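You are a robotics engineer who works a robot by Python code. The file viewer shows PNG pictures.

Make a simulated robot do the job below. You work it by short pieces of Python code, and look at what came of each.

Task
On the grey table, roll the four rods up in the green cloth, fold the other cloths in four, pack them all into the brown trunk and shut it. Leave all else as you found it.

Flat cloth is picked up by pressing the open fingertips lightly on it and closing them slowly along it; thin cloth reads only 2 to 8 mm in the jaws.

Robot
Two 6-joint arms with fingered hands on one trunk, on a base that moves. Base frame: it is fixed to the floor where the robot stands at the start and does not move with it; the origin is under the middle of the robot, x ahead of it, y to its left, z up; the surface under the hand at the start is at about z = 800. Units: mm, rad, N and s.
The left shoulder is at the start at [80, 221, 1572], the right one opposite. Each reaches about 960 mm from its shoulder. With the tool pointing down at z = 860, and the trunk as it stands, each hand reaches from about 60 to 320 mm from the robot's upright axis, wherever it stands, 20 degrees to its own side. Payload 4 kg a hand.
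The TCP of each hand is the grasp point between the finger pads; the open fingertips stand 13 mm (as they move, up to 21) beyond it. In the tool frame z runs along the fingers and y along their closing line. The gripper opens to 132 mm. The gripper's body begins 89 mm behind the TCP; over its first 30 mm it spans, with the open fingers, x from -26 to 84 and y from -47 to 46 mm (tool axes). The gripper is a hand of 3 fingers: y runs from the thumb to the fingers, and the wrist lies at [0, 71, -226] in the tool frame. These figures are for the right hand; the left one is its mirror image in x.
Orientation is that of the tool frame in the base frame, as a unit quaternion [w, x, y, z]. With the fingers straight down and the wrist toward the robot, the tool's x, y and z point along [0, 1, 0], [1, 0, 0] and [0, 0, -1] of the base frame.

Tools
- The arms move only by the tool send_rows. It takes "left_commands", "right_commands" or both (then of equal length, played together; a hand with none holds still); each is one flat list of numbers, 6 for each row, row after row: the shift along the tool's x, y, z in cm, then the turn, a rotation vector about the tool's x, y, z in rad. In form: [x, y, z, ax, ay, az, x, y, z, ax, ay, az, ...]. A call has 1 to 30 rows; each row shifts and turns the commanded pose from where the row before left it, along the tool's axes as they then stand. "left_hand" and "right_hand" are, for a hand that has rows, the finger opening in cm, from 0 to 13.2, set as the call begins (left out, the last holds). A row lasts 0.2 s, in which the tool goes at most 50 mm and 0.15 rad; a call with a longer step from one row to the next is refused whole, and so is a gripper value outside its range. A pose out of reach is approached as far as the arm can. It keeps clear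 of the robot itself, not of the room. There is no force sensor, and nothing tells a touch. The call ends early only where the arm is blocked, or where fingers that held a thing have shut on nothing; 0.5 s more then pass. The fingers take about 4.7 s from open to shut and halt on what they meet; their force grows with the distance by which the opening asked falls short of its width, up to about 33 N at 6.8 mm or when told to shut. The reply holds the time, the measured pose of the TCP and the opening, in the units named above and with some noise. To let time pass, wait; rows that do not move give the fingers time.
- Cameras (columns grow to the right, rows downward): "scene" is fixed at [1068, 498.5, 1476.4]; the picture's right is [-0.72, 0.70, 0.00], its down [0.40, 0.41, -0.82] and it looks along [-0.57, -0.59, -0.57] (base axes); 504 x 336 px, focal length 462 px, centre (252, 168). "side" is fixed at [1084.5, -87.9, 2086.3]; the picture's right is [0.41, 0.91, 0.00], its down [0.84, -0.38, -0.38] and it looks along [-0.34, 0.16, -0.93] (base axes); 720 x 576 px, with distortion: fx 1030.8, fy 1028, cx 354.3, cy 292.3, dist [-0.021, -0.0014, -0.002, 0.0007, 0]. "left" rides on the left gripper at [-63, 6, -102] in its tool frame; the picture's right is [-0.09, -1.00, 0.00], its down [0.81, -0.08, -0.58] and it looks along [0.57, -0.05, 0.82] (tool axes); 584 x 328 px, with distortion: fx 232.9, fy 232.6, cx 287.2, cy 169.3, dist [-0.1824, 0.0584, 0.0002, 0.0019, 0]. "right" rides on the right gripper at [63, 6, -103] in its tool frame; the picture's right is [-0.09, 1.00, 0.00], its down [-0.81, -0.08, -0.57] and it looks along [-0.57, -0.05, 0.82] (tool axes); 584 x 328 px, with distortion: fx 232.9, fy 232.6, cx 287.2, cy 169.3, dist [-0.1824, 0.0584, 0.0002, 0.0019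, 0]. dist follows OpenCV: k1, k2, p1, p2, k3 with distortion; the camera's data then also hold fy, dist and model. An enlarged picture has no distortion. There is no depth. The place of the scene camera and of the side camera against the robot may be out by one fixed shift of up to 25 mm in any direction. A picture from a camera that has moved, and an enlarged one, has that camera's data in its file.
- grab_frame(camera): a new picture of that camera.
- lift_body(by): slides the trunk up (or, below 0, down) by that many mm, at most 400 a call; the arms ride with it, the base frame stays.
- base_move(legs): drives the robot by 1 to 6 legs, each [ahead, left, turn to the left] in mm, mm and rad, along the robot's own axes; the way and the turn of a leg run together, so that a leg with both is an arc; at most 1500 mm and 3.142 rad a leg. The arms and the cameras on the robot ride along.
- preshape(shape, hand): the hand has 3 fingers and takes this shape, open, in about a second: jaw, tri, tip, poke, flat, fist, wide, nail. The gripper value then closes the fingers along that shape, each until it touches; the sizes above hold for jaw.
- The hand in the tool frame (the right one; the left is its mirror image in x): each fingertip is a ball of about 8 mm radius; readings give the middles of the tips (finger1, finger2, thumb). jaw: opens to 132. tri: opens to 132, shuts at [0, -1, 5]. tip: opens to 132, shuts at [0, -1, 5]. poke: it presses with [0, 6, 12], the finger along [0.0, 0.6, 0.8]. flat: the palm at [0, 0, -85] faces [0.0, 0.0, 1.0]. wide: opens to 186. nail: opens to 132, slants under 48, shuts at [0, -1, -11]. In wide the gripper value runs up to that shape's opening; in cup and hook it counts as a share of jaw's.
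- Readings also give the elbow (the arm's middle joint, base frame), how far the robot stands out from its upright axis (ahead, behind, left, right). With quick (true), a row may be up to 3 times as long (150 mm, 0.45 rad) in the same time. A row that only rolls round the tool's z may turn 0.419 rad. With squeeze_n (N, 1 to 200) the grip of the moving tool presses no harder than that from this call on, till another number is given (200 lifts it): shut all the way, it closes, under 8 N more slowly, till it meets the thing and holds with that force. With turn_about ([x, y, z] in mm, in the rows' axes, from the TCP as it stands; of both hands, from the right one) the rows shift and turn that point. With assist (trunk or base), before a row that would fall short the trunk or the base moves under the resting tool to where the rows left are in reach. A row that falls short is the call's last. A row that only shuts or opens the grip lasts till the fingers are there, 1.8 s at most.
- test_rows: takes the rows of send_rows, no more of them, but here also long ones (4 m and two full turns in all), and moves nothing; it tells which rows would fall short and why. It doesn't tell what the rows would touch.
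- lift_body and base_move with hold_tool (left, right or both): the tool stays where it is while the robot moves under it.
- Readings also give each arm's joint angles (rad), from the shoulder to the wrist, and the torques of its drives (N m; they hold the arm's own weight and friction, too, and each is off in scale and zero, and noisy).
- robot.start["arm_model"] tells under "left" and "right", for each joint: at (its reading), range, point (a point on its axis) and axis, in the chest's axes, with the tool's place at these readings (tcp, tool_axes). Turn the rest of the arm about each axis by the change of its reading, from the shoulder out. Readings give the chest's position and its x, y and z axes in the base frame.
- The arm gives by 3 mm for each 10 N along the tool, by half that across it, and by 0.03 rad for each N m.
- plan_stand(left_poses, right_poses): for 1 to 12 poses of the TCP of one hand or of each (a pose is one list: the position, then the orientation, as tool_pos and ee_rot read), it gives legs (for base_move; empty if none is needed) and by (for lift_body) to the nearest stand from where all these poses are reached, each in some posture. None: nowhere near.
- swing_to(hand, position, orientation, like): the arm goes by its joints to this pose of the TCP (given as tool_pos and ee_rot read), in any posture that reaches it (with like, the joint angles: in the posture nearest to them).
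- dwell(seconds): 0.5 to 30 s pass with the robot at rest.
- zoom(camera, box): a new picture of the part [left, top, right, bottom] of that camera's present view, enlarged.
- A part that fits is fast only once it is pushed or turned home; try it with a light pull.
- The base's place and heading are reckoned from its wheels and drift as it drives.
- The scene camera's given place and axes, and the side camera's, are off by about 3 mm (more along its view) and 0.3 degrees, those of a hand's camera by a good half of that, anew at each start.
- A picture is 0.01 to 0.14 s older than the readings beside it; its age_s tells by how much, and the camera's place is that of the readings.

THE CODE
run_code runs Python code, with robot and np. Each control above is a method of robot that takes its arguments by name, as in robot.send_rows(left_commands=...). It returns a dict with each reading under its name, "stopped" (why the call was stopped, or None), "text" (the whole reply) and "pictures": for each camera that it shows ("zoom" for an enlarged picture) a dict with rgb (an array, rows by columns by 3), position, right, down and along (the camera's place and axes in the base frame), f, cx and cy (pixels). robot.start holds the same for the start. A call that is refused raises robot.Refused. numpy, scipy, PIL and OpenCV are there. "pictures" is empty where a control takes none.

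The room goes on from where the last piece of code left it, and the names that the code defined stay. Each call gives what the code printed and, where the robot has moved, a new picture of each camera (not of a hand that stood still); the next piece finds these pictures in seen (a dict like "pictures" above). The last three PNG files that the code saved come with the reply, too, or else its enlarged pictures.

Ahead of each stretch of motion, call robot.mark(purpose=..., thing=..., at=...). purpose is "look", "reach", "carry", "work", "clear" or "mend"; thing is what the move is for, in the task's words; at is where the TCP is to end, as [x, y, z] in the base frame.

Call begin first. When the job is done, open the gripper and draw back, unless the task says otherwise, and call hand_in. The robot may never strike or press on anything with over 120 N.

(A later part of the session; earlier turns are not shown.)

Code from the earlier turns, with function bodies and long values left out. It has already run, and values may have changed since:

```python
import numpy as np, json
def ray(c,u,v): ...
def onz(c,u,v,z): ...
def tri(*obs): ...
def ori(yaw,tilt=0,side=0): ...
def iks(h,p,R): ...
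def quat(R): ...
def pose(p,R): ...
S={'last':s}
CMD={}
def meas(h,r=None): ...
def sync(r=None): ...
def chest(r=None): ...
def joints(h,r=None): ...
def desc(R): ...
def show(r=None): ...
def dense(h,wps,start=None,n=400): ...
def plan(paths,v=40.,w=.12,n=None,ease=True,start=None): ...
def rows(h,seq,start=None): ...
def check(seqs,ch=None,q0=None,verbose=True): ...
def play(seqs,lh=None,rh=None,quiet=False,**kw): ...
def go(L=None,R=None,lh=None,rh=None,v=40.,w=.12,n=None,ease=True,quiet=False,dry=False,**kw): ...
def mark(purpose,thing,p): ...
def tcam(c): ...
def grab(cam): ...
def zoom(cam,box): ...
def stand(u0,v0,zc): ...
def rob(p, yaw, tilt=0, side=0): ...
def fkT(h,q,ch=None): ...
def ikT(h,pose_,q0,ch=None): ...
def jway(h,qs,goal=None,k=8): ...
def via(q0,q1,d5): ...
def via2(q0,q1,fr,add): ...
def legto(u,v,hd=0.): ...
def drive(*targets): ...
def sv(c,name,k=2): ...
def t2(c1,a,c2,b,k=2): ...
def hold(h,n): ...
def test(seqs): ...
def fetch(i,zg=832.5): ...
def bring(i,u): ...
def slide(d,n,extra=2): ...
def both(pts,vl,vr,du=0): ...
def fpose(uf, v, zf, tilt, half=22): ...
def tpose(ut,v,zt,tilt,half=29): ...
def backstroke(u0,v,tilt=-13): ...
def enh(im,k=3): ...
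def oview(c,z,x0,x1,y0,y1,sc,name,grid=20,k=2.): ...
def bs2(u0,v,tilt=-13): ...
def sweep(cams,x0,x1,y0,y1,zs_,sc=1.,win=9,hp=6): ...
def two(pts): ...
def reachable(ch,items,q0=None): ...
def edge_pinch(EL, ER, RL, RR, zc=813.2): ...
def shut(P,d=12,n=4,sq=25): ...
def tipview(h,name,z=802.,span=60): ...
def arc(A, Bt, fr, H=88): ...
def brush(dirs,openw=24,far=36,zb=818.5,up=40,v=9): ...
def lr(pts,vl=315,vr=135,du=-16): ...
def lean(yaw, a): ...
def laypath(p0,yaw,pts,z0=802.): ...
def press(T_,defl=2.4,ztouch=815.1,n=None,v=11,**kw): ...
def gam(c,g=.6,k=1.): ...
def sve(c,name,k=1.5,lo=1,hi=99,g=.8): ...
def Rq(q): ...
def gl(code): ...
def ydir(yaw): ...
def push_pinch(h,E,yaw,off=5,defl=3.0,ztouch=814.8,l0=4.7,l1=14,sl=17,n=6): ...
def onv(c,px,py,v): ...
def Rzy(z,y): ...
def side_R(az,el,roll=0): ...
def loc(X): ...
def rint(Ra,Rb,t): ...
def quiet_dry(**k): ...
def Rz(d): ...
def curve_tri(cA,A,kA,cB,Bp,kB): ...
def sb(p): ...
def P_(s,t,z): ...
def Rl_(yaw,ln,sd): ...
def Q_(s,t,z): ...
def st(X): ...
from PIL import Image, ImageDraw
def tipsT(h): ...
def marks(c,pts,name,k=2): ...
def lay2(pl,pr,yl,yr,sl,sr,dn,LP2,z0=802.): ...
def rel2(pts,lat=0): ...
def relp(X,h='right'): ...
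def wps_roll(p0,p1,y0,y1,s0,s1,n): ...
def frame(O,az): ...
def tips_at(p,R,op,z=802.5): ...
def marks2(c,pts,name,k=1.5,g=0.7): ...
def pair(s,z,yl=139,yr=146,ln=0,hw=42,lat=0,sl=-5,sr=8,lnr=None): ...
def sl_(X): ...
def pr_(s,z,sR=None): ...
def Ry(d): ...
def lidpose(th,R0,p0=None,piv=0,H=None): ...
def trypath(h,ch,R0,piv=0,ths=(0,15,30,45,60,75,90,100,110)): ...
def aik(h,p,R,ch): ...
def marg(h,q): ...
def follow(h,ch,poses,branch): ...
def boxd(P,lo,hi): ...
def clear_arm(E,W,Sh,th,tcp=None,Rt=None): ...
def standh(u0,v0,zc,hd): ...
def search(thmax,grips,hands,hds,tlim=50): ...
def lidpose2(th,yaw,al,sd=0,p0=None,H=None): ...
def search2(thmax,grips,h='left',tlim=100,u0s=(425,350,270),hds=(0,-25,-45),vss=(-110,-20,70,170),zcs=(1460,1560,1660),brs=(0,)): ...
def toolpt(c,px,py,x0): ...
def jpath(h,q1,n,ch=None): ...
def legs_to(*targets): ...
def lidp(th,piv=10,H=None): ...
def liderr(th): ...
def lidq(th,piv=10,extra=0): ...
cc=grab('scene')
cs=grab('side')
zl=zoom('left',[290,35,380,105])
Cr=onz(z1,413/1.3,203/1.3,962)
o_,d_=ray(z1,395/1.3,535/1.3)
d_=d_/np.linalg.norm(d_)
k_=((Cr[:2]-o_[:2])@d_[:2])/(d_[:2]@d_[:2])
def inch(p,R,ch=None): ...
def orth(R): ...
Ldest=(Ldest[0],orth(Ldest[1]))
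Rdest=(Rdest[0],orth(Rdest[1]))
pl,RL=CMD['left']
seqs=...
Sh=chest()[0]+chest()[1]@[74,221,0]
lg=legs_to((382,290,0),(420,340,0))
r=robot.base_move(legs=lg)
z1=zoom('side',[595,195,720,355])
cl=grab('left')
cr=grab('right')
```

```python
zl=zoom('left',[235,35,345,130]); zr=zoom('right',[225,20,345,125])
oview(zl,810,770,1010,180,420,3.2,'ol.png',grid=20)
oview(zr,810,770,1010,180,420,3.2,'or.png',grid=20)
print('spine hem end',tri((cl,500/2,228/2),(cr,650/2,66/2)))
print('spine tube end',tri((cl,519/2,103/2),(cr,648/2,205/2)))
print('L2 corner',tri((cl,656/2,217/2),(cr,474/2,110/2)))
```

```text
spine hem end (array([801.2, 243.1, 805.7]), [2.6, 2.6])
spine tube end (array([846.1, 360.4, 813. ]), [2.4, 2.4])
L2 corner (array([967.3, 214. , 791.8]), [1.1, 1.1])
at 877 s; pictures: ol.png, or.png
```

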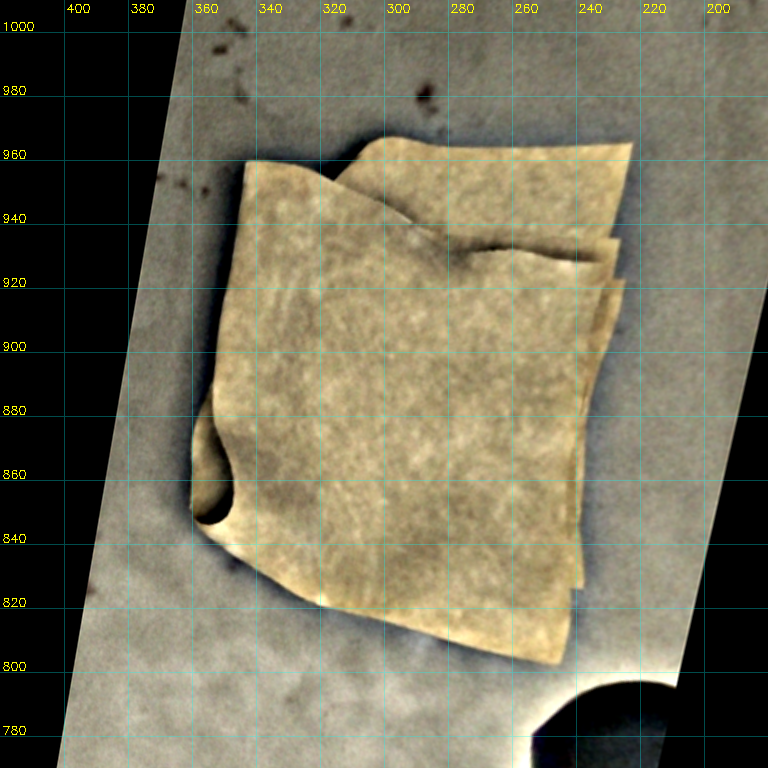

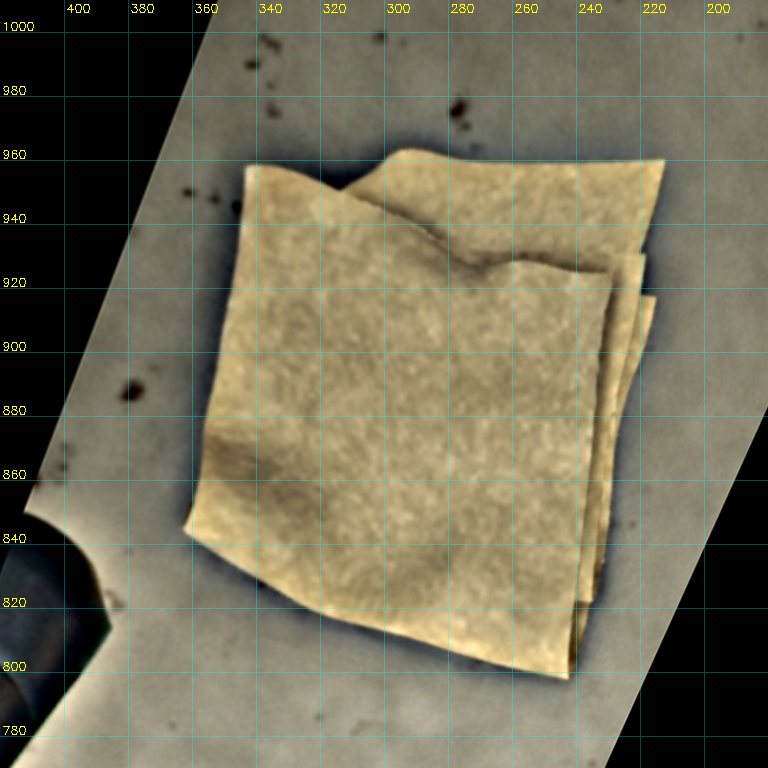

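```python
pLb=np.array([842.,339.]); pRb=np.array([826.,263.])
for sl,sr in [(-5,5),(-7,7),(-9,9)]:
    RL=Rl_(173,0.7,sl); RR=Rl_(173,0.7,sr); dth=-ydir(173)
    seqs=plan({'left':[(np.r_[pLb+[3,8],930],RL),(np.r_[pLb,842],RL)],'right':[(np.r_[pRb+[0,-4],930],RR),(np.r_[pRb,842],RR)]},v=42)
    s2={'left':seqs['left']+[(np.r_[pLb,815],RL),(np.r_[pLb,815]+23*dth,RL)],'right':seqs['right']+[(np.r_[pRb,815],RR),(np.r_[pRb,815]+23*dth,RR)]}
    check(s2)
    if test(s2): break
print(sl,sr)
mark('reach','beige cloth',np.r_[pLb,817])
play(seqs,lh=46,rh=46)
cl=grab('left'); cr=grab('right')
marks(cl,[[x[0],x[1],805] for x in tipsT('left')],'left.png'); marks(cr,[[x[0],x[1],805] for x in tipsT('right')],'right.png')
```

```text
left 12 rows; ik err 0.0 margins [1.24 0.99 0.33 2.37 0.69 0.16] max dq 0.14 end [-0.59  0.04  1.13 -0.47 -0.54 -2.31]
right 12 rows; ik err 0.0 margins [1.27 0.88 0.25 2.27 0.49 0.64] max dq 0.13 end [-0.44 -0.1   1.29 -0.54 -0.6  -2.19]
every row is in reach
-5 5
t 879.7 stopped None
  left [843.5 340.1 841.8] yaw 173 tilt 0 side -5 err [ 1.5  1.1 -0.2] open 45.0 tips [[-11.6, 30.5, 4.7], [12.0, 30.6, 5.2], [0.5, -32.3, 4.2]] q [-0.63 -0.06  1.34 -0.44 -0.65 -2.33]
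  right [826.9 264.6 841.7] yaw 173 tilt 1 side 5 err [ 0.9  1.6 -0.3] open 46.0 tips [[11.5, 30.9, 5.0], [-12.3, 30.0, 4.7], [0.2, -31.3, 3.8]] q [-0.49 -0.2   1.47 -0.52 -0.69 -2.2 ]
at 880 s; pictures: scene, right, left, side, left.png, right.png
```

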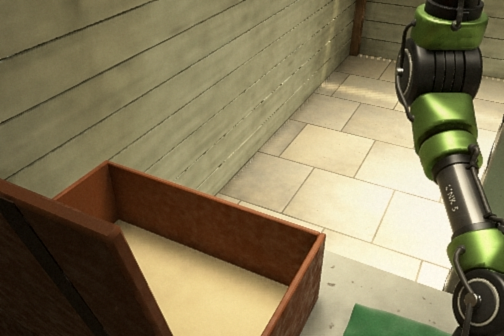

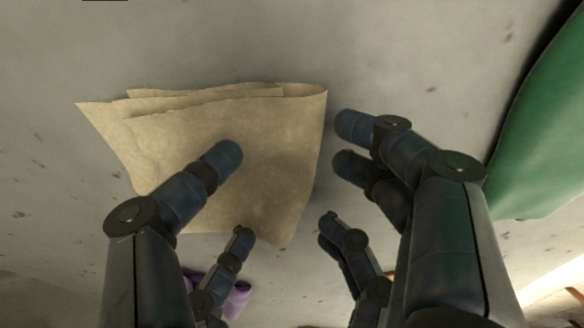

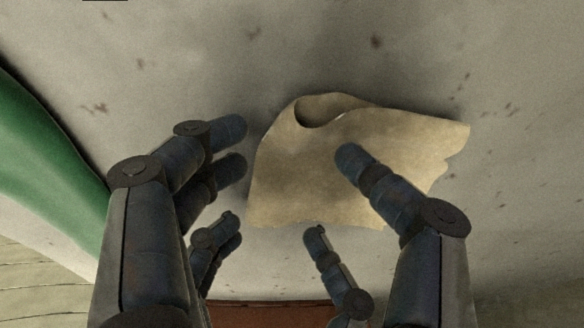

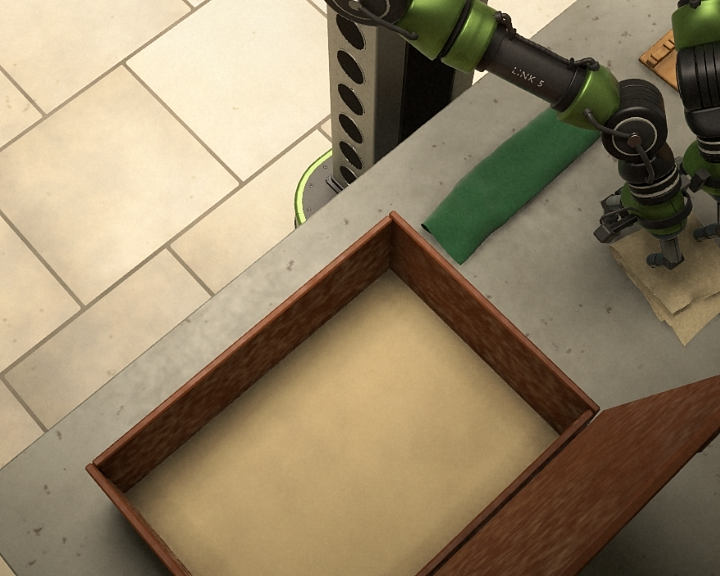

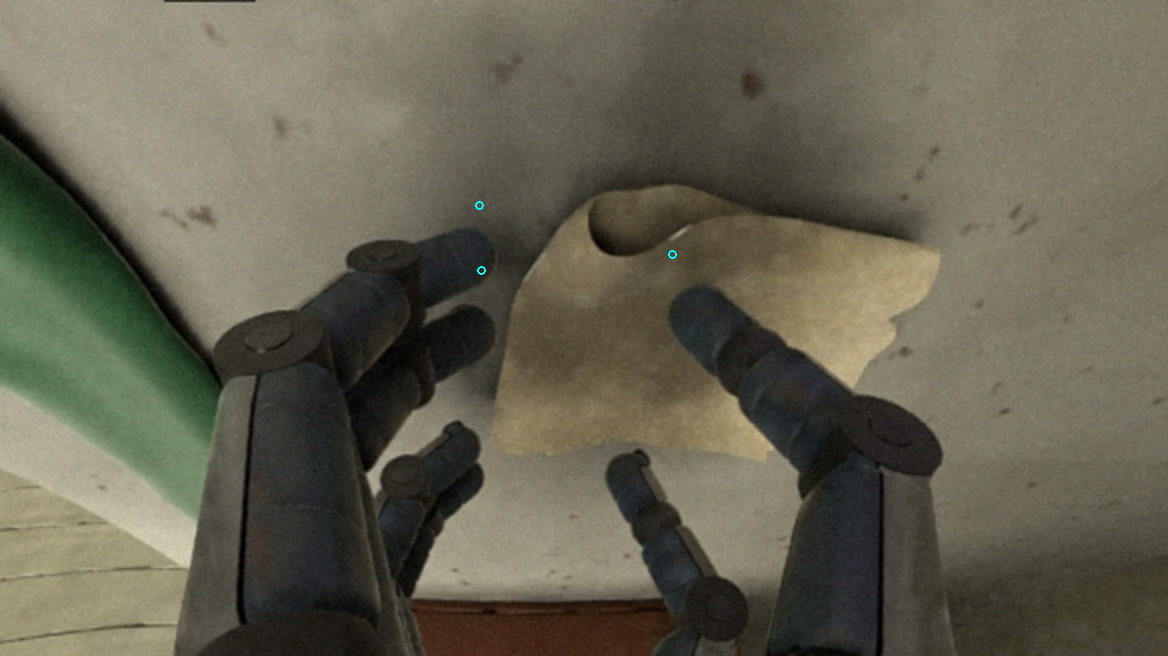

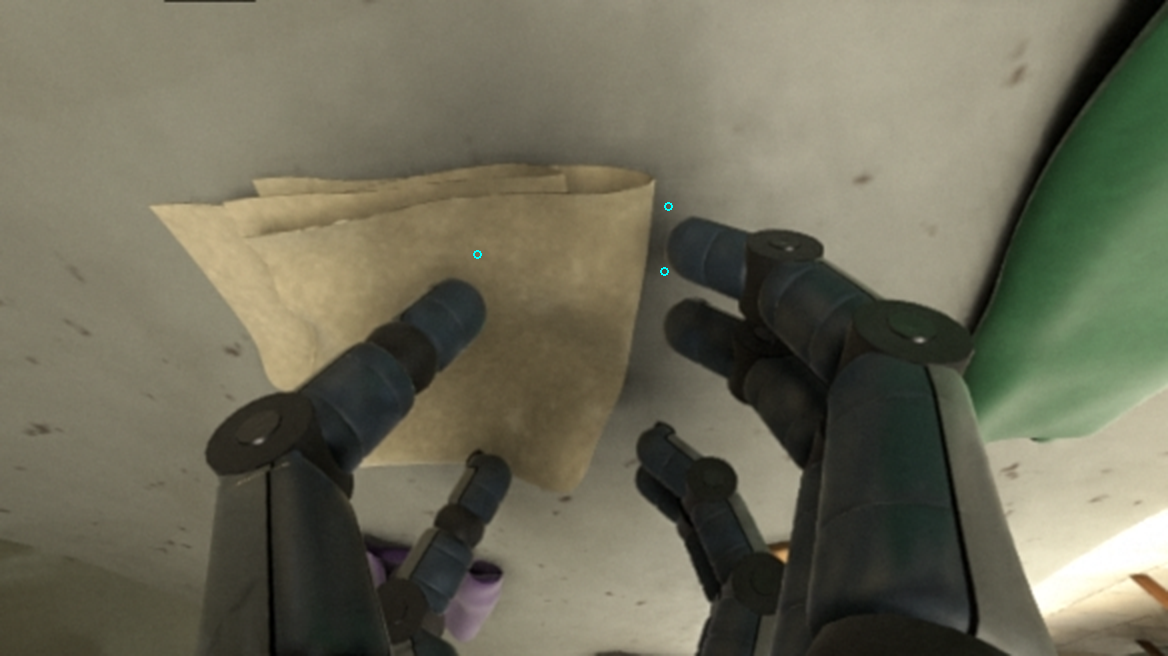

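```python
pLb=np.array([847.,338.]); pRb=np.array([824.,265.])
RL=Rl_(173,-1.2,-5); RR=Rl_(173,-1.2,5)
press({'left':(pLb[0],pLb[1],RL),'right':(pRb[0],pRb[1],RR)},defl=1.8,ztouch=816.8)
seqs=slide({'left':22*dth,'right':22*dth},8,2)
assert test(seqs)
play(seqs,lh=0,rh=0,squeeze_n=25)
cl=grab('left'); cr=grab('right')
sv(cl,'left.png',2); sv(cr,'right.png',2)
zr=zoom('right',[210,80,370,220]); sve(zr,'zr.png',1.5)
```

```text
left free [ 1.5  1.1 -0.2] cmd z 815.2 meas [847.2 338.5 816.3] give 1.3
right free [ 0.9  1.5 -0.3] cmd z 815.3 meas [824.6 265.4 816.2] give 1.2
every row is in reach
t 883.7 stopped None
  left [868.6 334.7 817.3] yaw 173 tilt -2 side -5 err [1.3 0.4 2.1] open 2.0 tips [[-11.3, 8.3, 5.0], [13.2, 8.0, 4.4], [0.5, -6.5, 1.9]] q [-0.59  0.05  1.14 -0.41 -0.58 -2.37]
  right [845.9 263.7 816.7] yaw 173 tilt -1 side 5 err [1.  2.9 1.4] open 0.0 tips [[12.3, 5.5, 4.8], [-12.1, 3.7, 5.2], [1.0, -10.5, 4.2]] q [-0.45 -0.11  1.31 -0.49 -0.63 -2.23]
at 884 s; pictures: scene, right, left, side, left.png, right.png, zr.png
```

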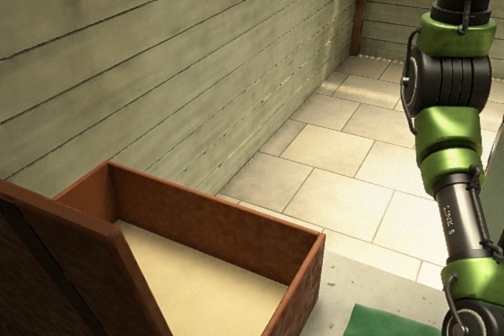

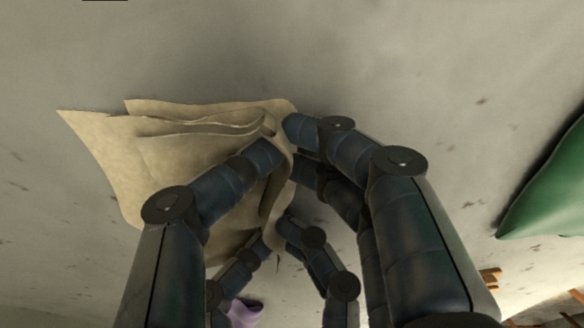

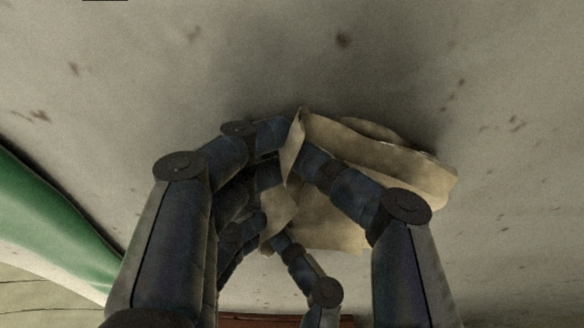

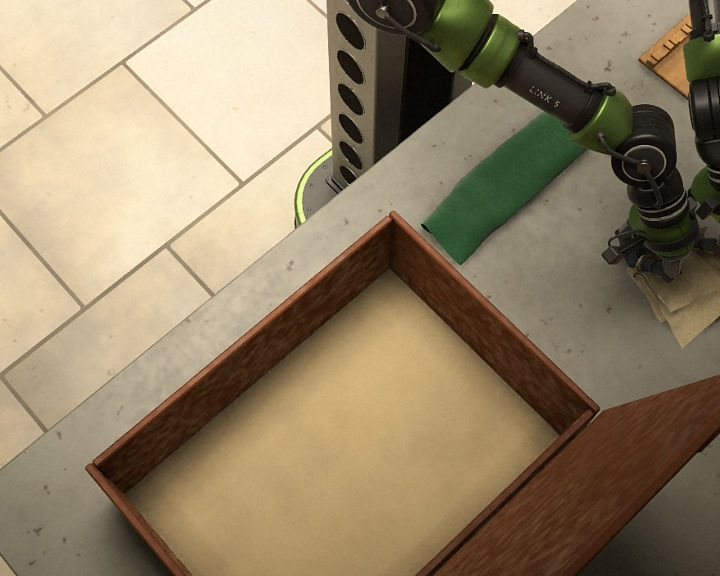

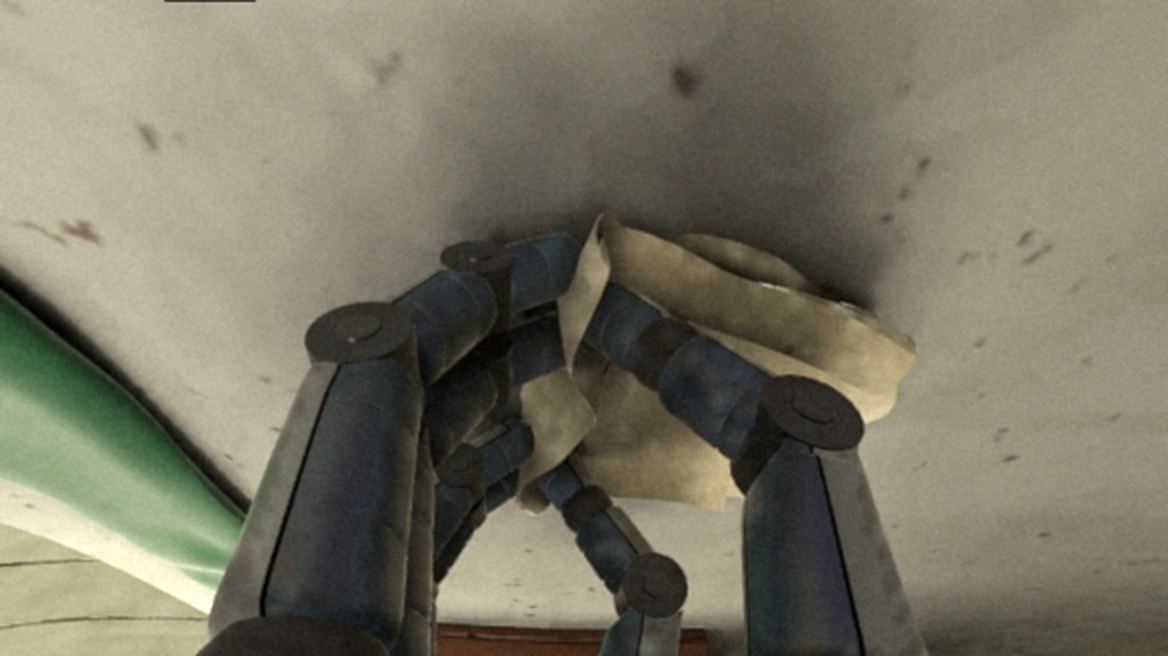

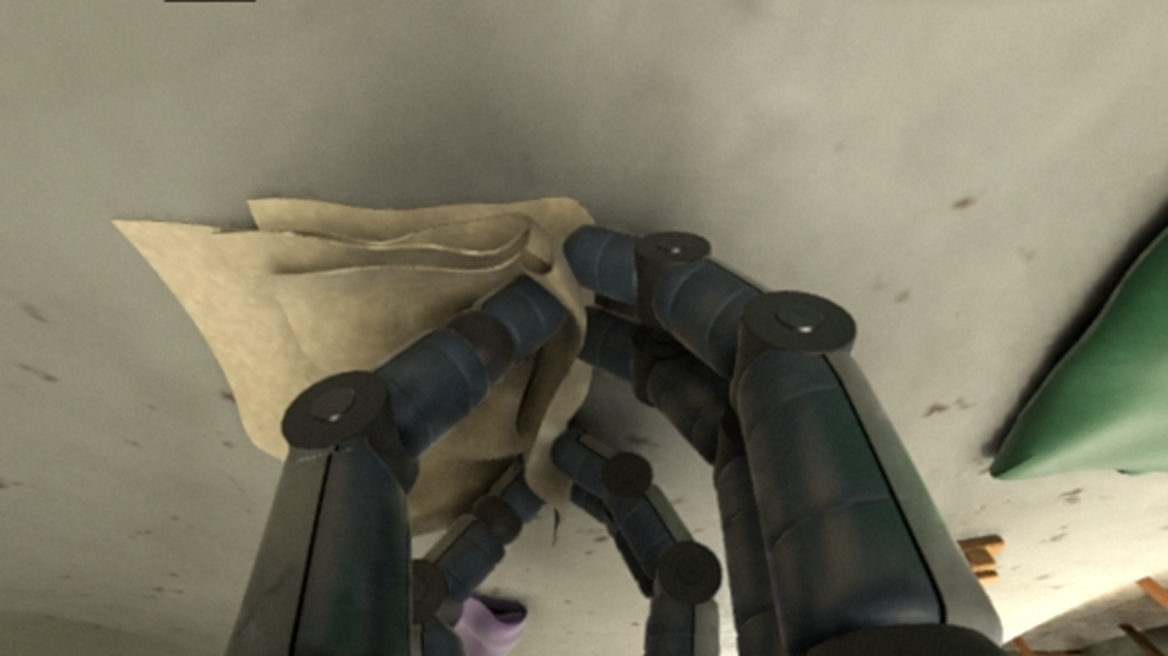

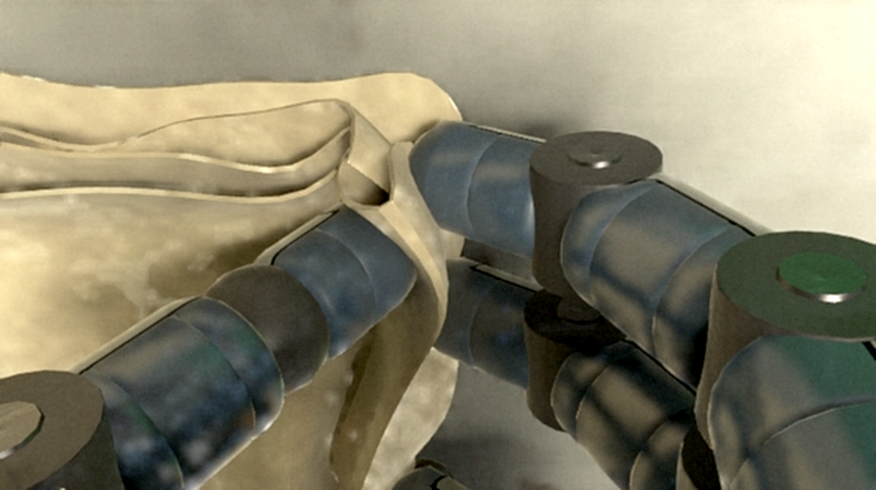

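```python
pl,RL=CMD['left']; pr,RR=CMD['right']
hwB=np.linalg.norm((pl-pr)[:2])/2; print(hwB)
def pairT(u,v,z,ln,hw,yl=180,yr=180,sl=-5,sr=5,skew=0):
    return (np.array([u+skew,v+hw,z]),Rl_(yl,ln,sl)),(np.array([u-skew,v-hw,z]),Rl_(yr,ln,sr))
mark('carry','beige cloth',[820,-277,845])
mid=(pl+pr)/2
up=[((pl+[4,0,25],RL),(pr+[4,0,25],RR)),((pl+[22,-2,85],Rl_(174,4,-5)),(pr+[22,-2,85],Rl_(174,4,5))),pairT(880,mid[1],1000,14,hwB,177,177,skew=7),pairT(880,mid[1]+20,1135,22,hwB+0.5,180,180,skew=3)]
seqs=plan({'left':[x[0] for x in up],'right':[x[1] for x in up]},v=28)
check(seqs)
assert test(seqs)
play(seqs)
cl=grab('left'); cr=grab('right')
sv(cl,'left.png',2); sv(cr,'right.png',2)
```

```text
38.382134489807086
left 14 rows; ik err 0.0 margins [1.18 0.98 0.38 2.25 0.89 0.58] max dq 0.10 end [-0.68 -0.17  2.19 -0.62 -1.11 -2.41]
right 14 rows; ik err 0.0 margins [1.32 0.86 0.3  2.37 0.97 0.47] max dq 0.09 end [-0.55 -0.26  2.27 -0.5  -1.03 -2.53]
every row is in reach
t 887.2 stopped None
  left [ 884.4  356.7 1133.9] yaw -179 tilt 22 side -5 err [ 1.4  0.3 -1.1] open 0.8 tips [[-12.7, 7.2, 4.9], [11.8, 7.0, 4.5], [0.2, -6.0, 1.7]] q [-0.69 -0.18  2.2  -0.61 -1.11 -2.41]
  right [ 878.2  281.5 1134.4] yaw 179 tilt 22 side 5 err [ 1.2  2.9 -0.6] open 0.0 tips [[12.3, 5.5, 4.8], [-12.1, 3.7, 5.2], [-0.2, -10.2, 3.3]] q [-0.56 -0.27  2.28 -0.5  -1.03 -2.52]
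at 888 s; pictures: scene, right, left, side, left.png, right.png
```

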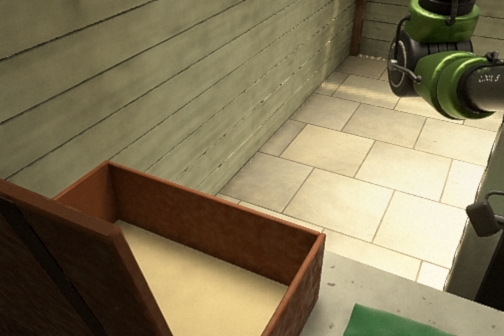

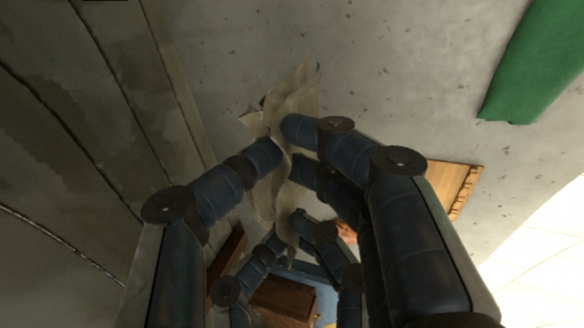

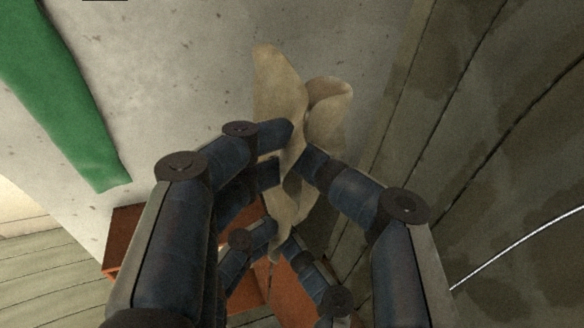

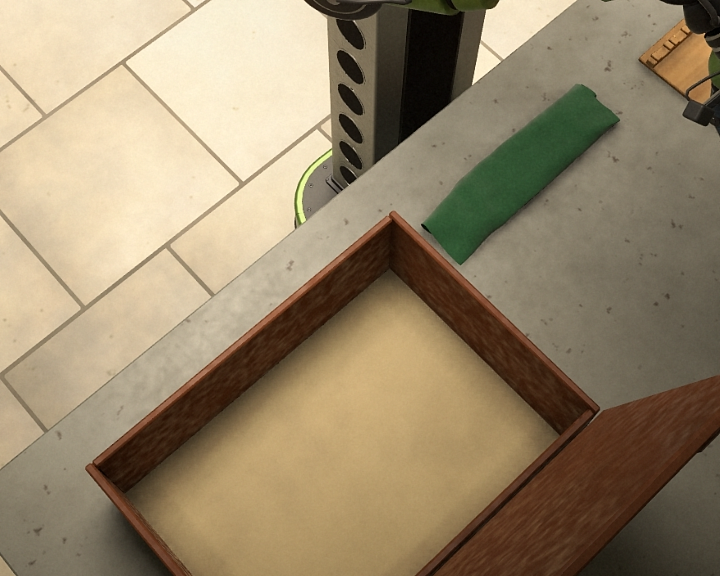

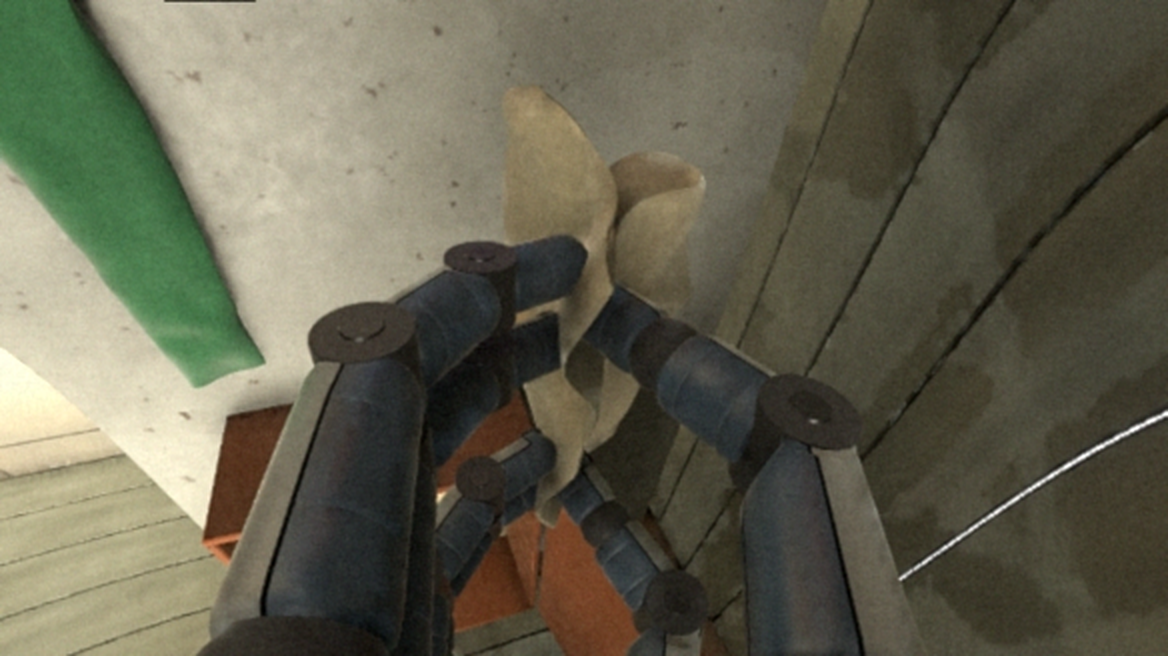

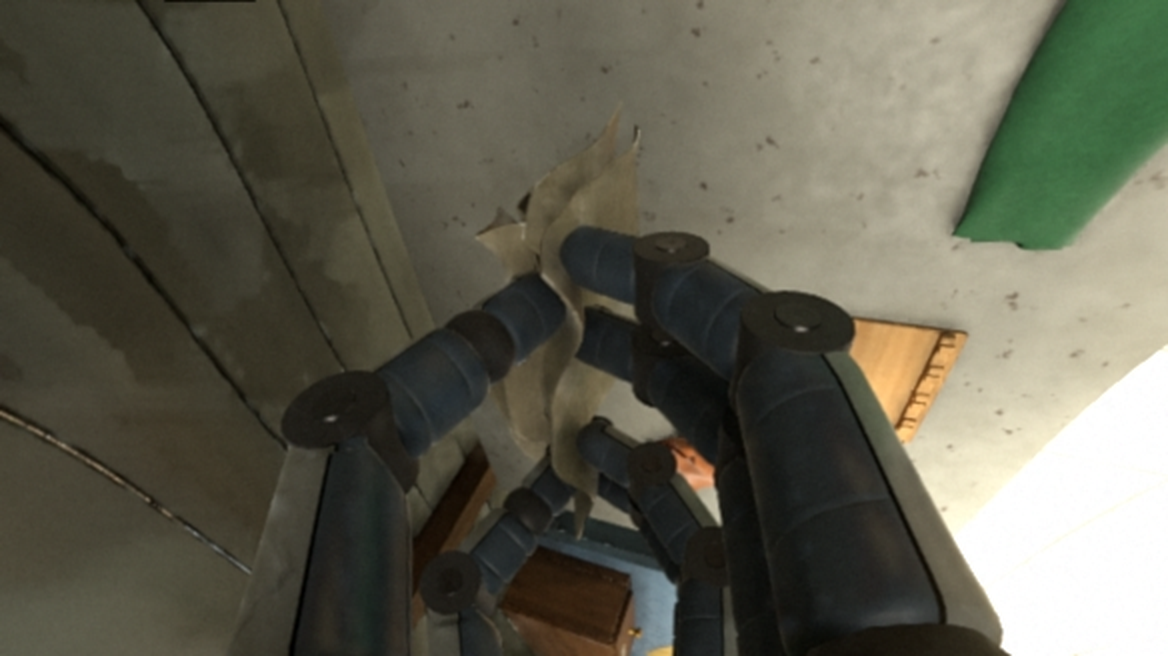

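```python
r=robot.base_move(legs=legs_to((412,-200,0))); sync(r); show(); print(chest()[0], r['stopped'])
cl=grab('left'); cr=grab('right')
sv(cl,'left.png',2); sv(cr,'right.png',2)
z2=zoom('scene',[20,0,300,260]); sve(z2,'z2.png',2)
```

```text
t 895.3 stopped None
  left [ 872.6 -185.2 1134.2] yaw -178 tilt 22 side -5 err [0. 0. 0.] open 0.8 tips [[-12.7, 7.2, 4.9], [11.8, 7.0, 4.5], [0.2, -6.0, 1.7]] q [-0.69 -0.18  2.2  -0.61 -1.11 -2.41]
  right [ 868.  -260.3 1134.9] yaw -180 tilt 22 side 6 err [0. 0. 0.] open 0.0 tips [[12.3, 5.5, 4.8], [-12.1, 3.7, 5.2], [-0.2, -10.2, 3.3]] q [-0.56 -0.27  2.28 -0.5  -1.03 -2.52]
[ 415.28626904 -204.64663385 1578.3       ] None
at 896 s; pictures: scene, right, left, side, left.png, right.png, z2.png
```

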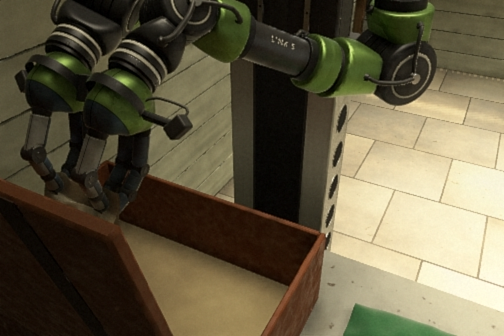

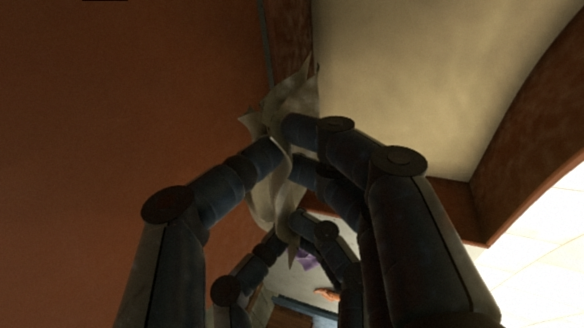

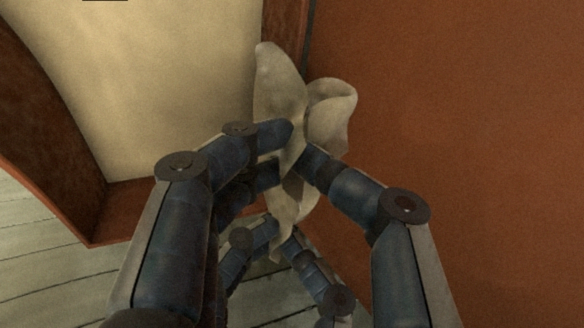

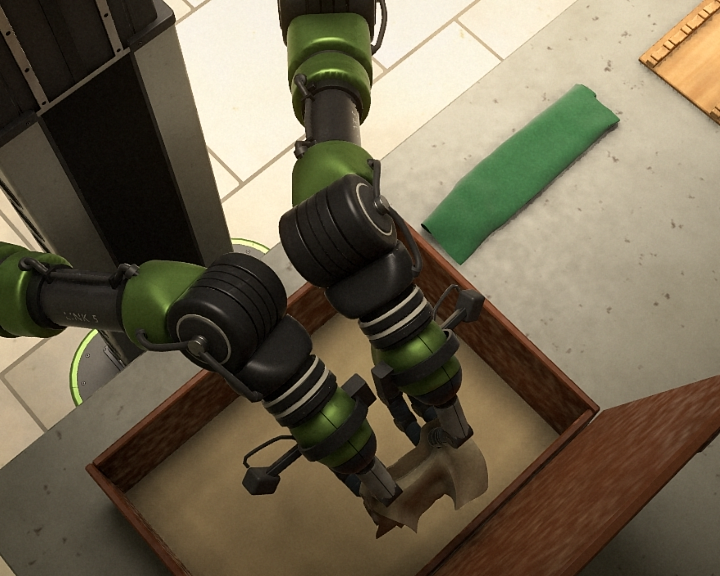

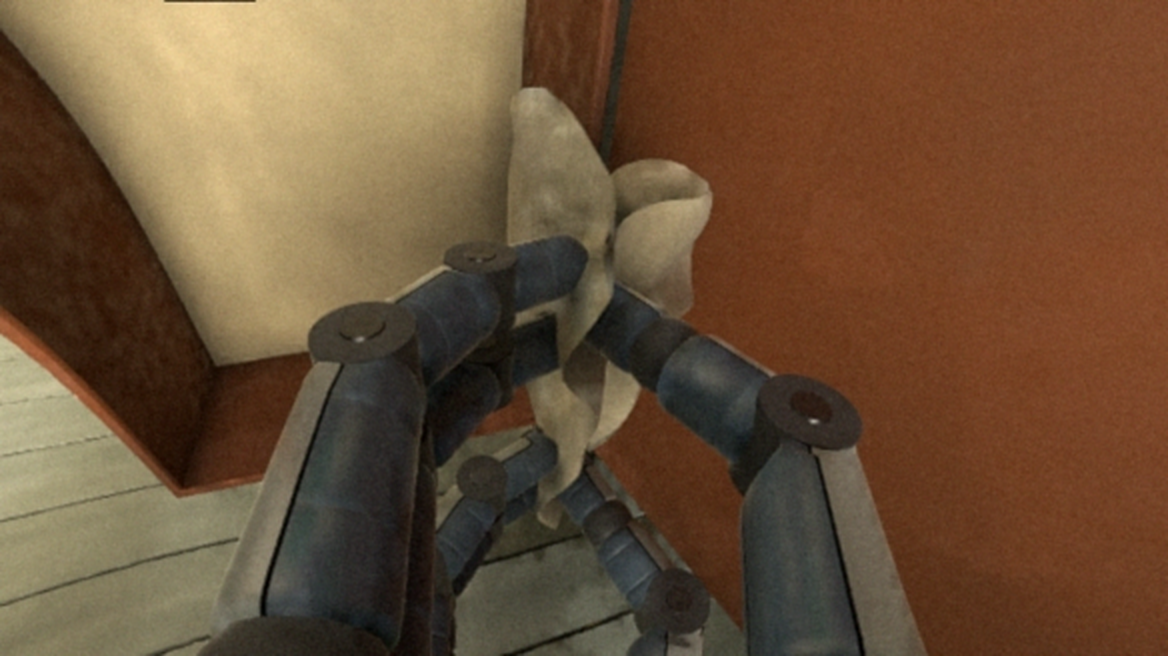

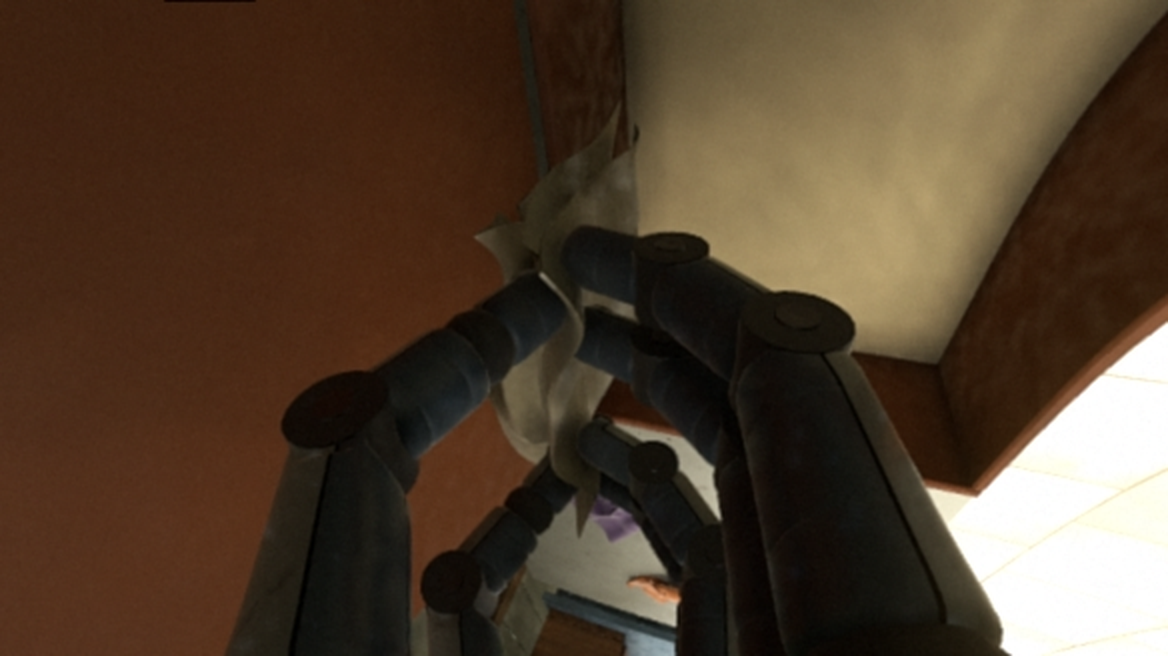

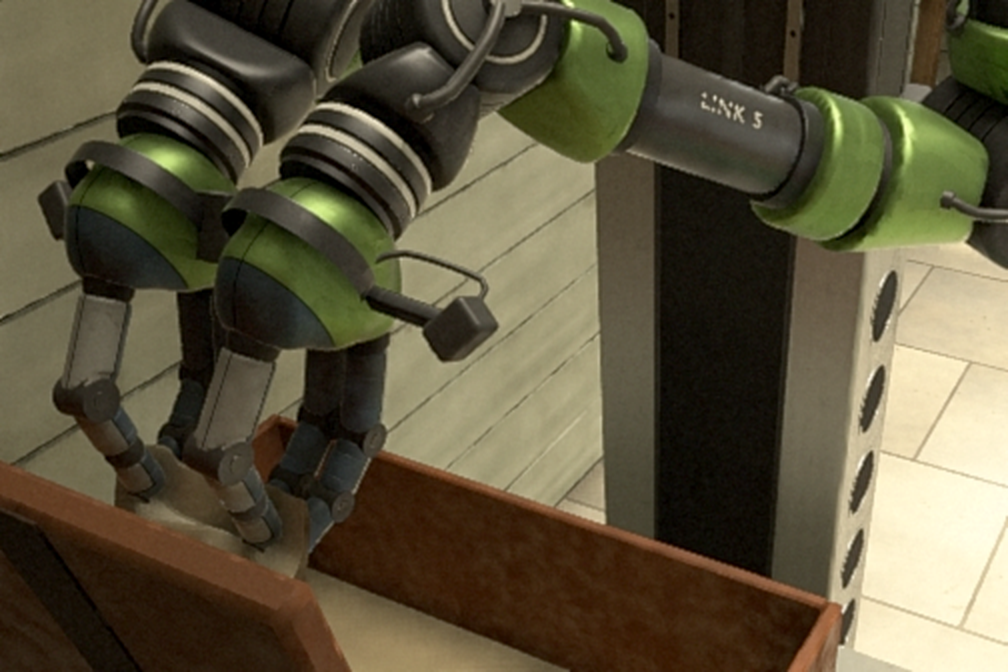

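```python
print('FL floor',np.round(onz(cr,940/2,363/2,812),1),'rim outer',np.round(onz(cr,977/2,494/2,962),1))
print('FR floor',np.round(onz(cl,217/2,366/2,812),1),'rim outer',np.round(onz(cl,179/2,497/2,962),1))
print('back floor',np.round(onz(cl,524/2,40/2,812),1),np.round(onz(cr,625/2,40/2,812),1),'back rim inner',np.round(onz(cl,603/2,40/2,962),1),np.round(onz(cr,531/2,40/2,962),1))
z1=zoom('side',[345,415,505,555]); sve(z1,'z1.png',1.5)
```

```text
FL floor [620.   -8.2 812. ] rim outer [616.4  -3.5 962. ]
FR floor [ 635.4 -456.2  812. ] rim outer [ 628.6 -462.1  962. ]
back floor [ 949.9 -159.6  812. ] [ 947.4 -288.2  812. ] back rim inner [ 950.2 -140.7  962. ] [ 957.1 -308.   962. ]
at 896 s; pictures: z1.png
```

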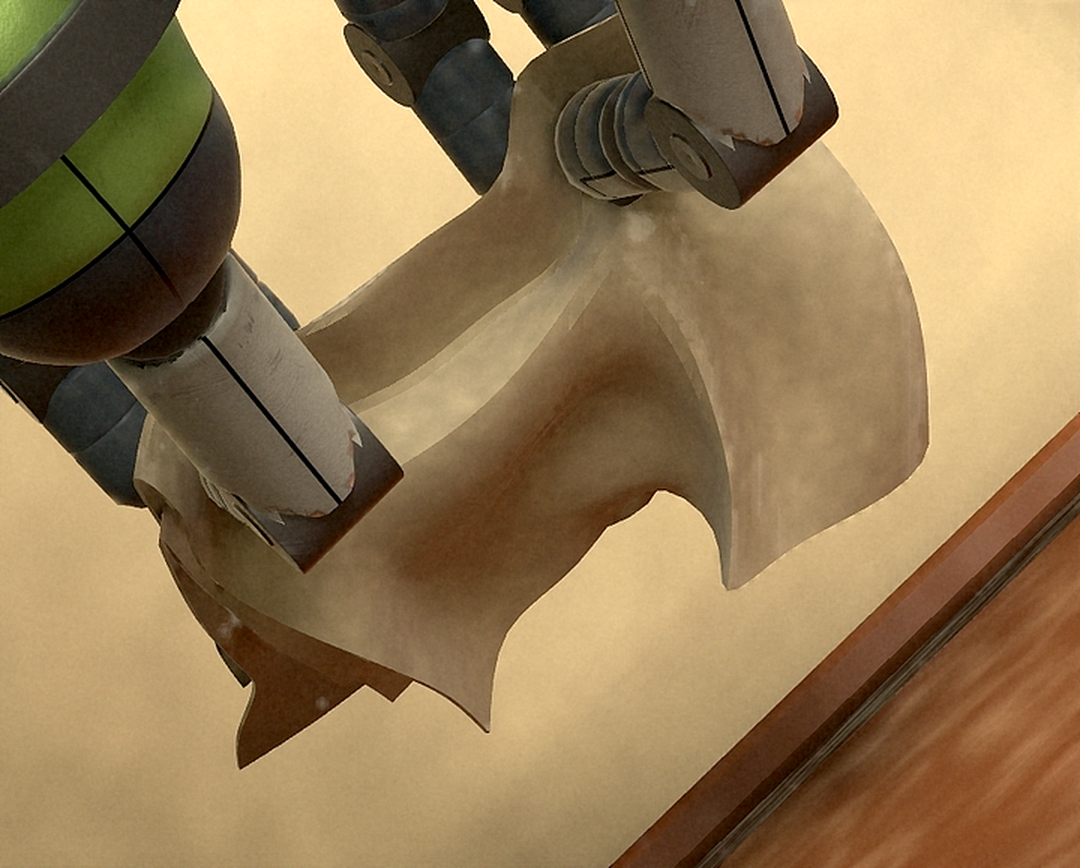

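```python
show()
c=grab('side'); sv(c,'a.png') if False else None
```

```text
t 895.3 stopped None
  left [ 872.6 -185.2 1134.2] yaw -178 tilt 22 side -5 err [0. 0. 0.] open 0.8 tips [[-12.7, 7.2, 4.9], [11.8, 7.0, 4.5], [0.2, -6.0, 1.7]] q [-0.69 -0.18  2.2  -0.61 -1.11 -2.41]
  right [ 868.  -260.3 1134.9] yaw -180 tilt 22 side 6 err [0. 0. 0.] open 0.0 tips [[12.3, 5.5, 4.8], [-12.1, 3.7, 5.2], [-0.2, -10.2, 3.3]] q [-0.56 -0.27  2.28 -0.5  -1.03 -2.52]
at 896 s; pictures: none, as the robot has not moved
```

```python
cs=grab('scene');cd=grab('side');cl=grab('left');cr=grab('right')
sv(cs,'a.png',2); sv(cd,'b.png',1.5)
im=np.vstack([cl['rgb'],cr['rgb']]);Image.fromarray(im).resize((876,984),Image.LANCZOS).save('c.png')
print(S['last']['text'])
```

```text
time_s: 895.3
left_tool_pos: [887.1, 93.5, 1134.2]
left_ee_rot: [-0.126, 0.798, -0.571, 0.147]
left_opening: 0.8
left_shape: jaw
left_fingertips: [[-12.7, 7.2, 4.9], [11.8, 7.0, 4.5], [0.2, -6.0, 1.7]]
left_joint angles: [-0.688, -0.178, 0.0, 2.197, -0.613, -1.114, -2.414]
left_joint torques: [2.64, 3.46, 0.97, 11.74, -1.34, 0.04, -0.33]
left_elbow: [436.0, 176.0, 1203.0]
right_tool_pos: [905.9, 20.7, 1134.9]
right_ee_rot: [-0.181, 0.8, -0.568, 0.073]
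right_opening: 0.0
right_shape: jaw
right_fingertips: [[12.3, 5.5, 4.8], [-12.1, 3.7, 5.2], [-0.2, -10.2, 3.3]]
right_joint angles: [-0.562, -0.269, 0.0, 2.276, -0.503, -1.035, -2.524]
right_joint torques: [1.76, 3.28, 1.2, 9.99, -1.13, 0.21, -0.02]
right_elbow: [564.0, -301.0, 1207.0]
trunk travel left (down, up): [-831.0, 9.0]
robot x, y, heading: [457.4, -69.4, 0.327]
stands out: [500.0, 290.0, 320.0, 330.0]
chest position: [458.2, -66.3, 1578.3]
chest axes: [[0.9474, 0.3199, -0.0009], [-0.3199, 0.9474, -0.0013], [0.0004, 0.0015, 1.0]]
at 896 s; pictures: a.png, b.png, c.png
```

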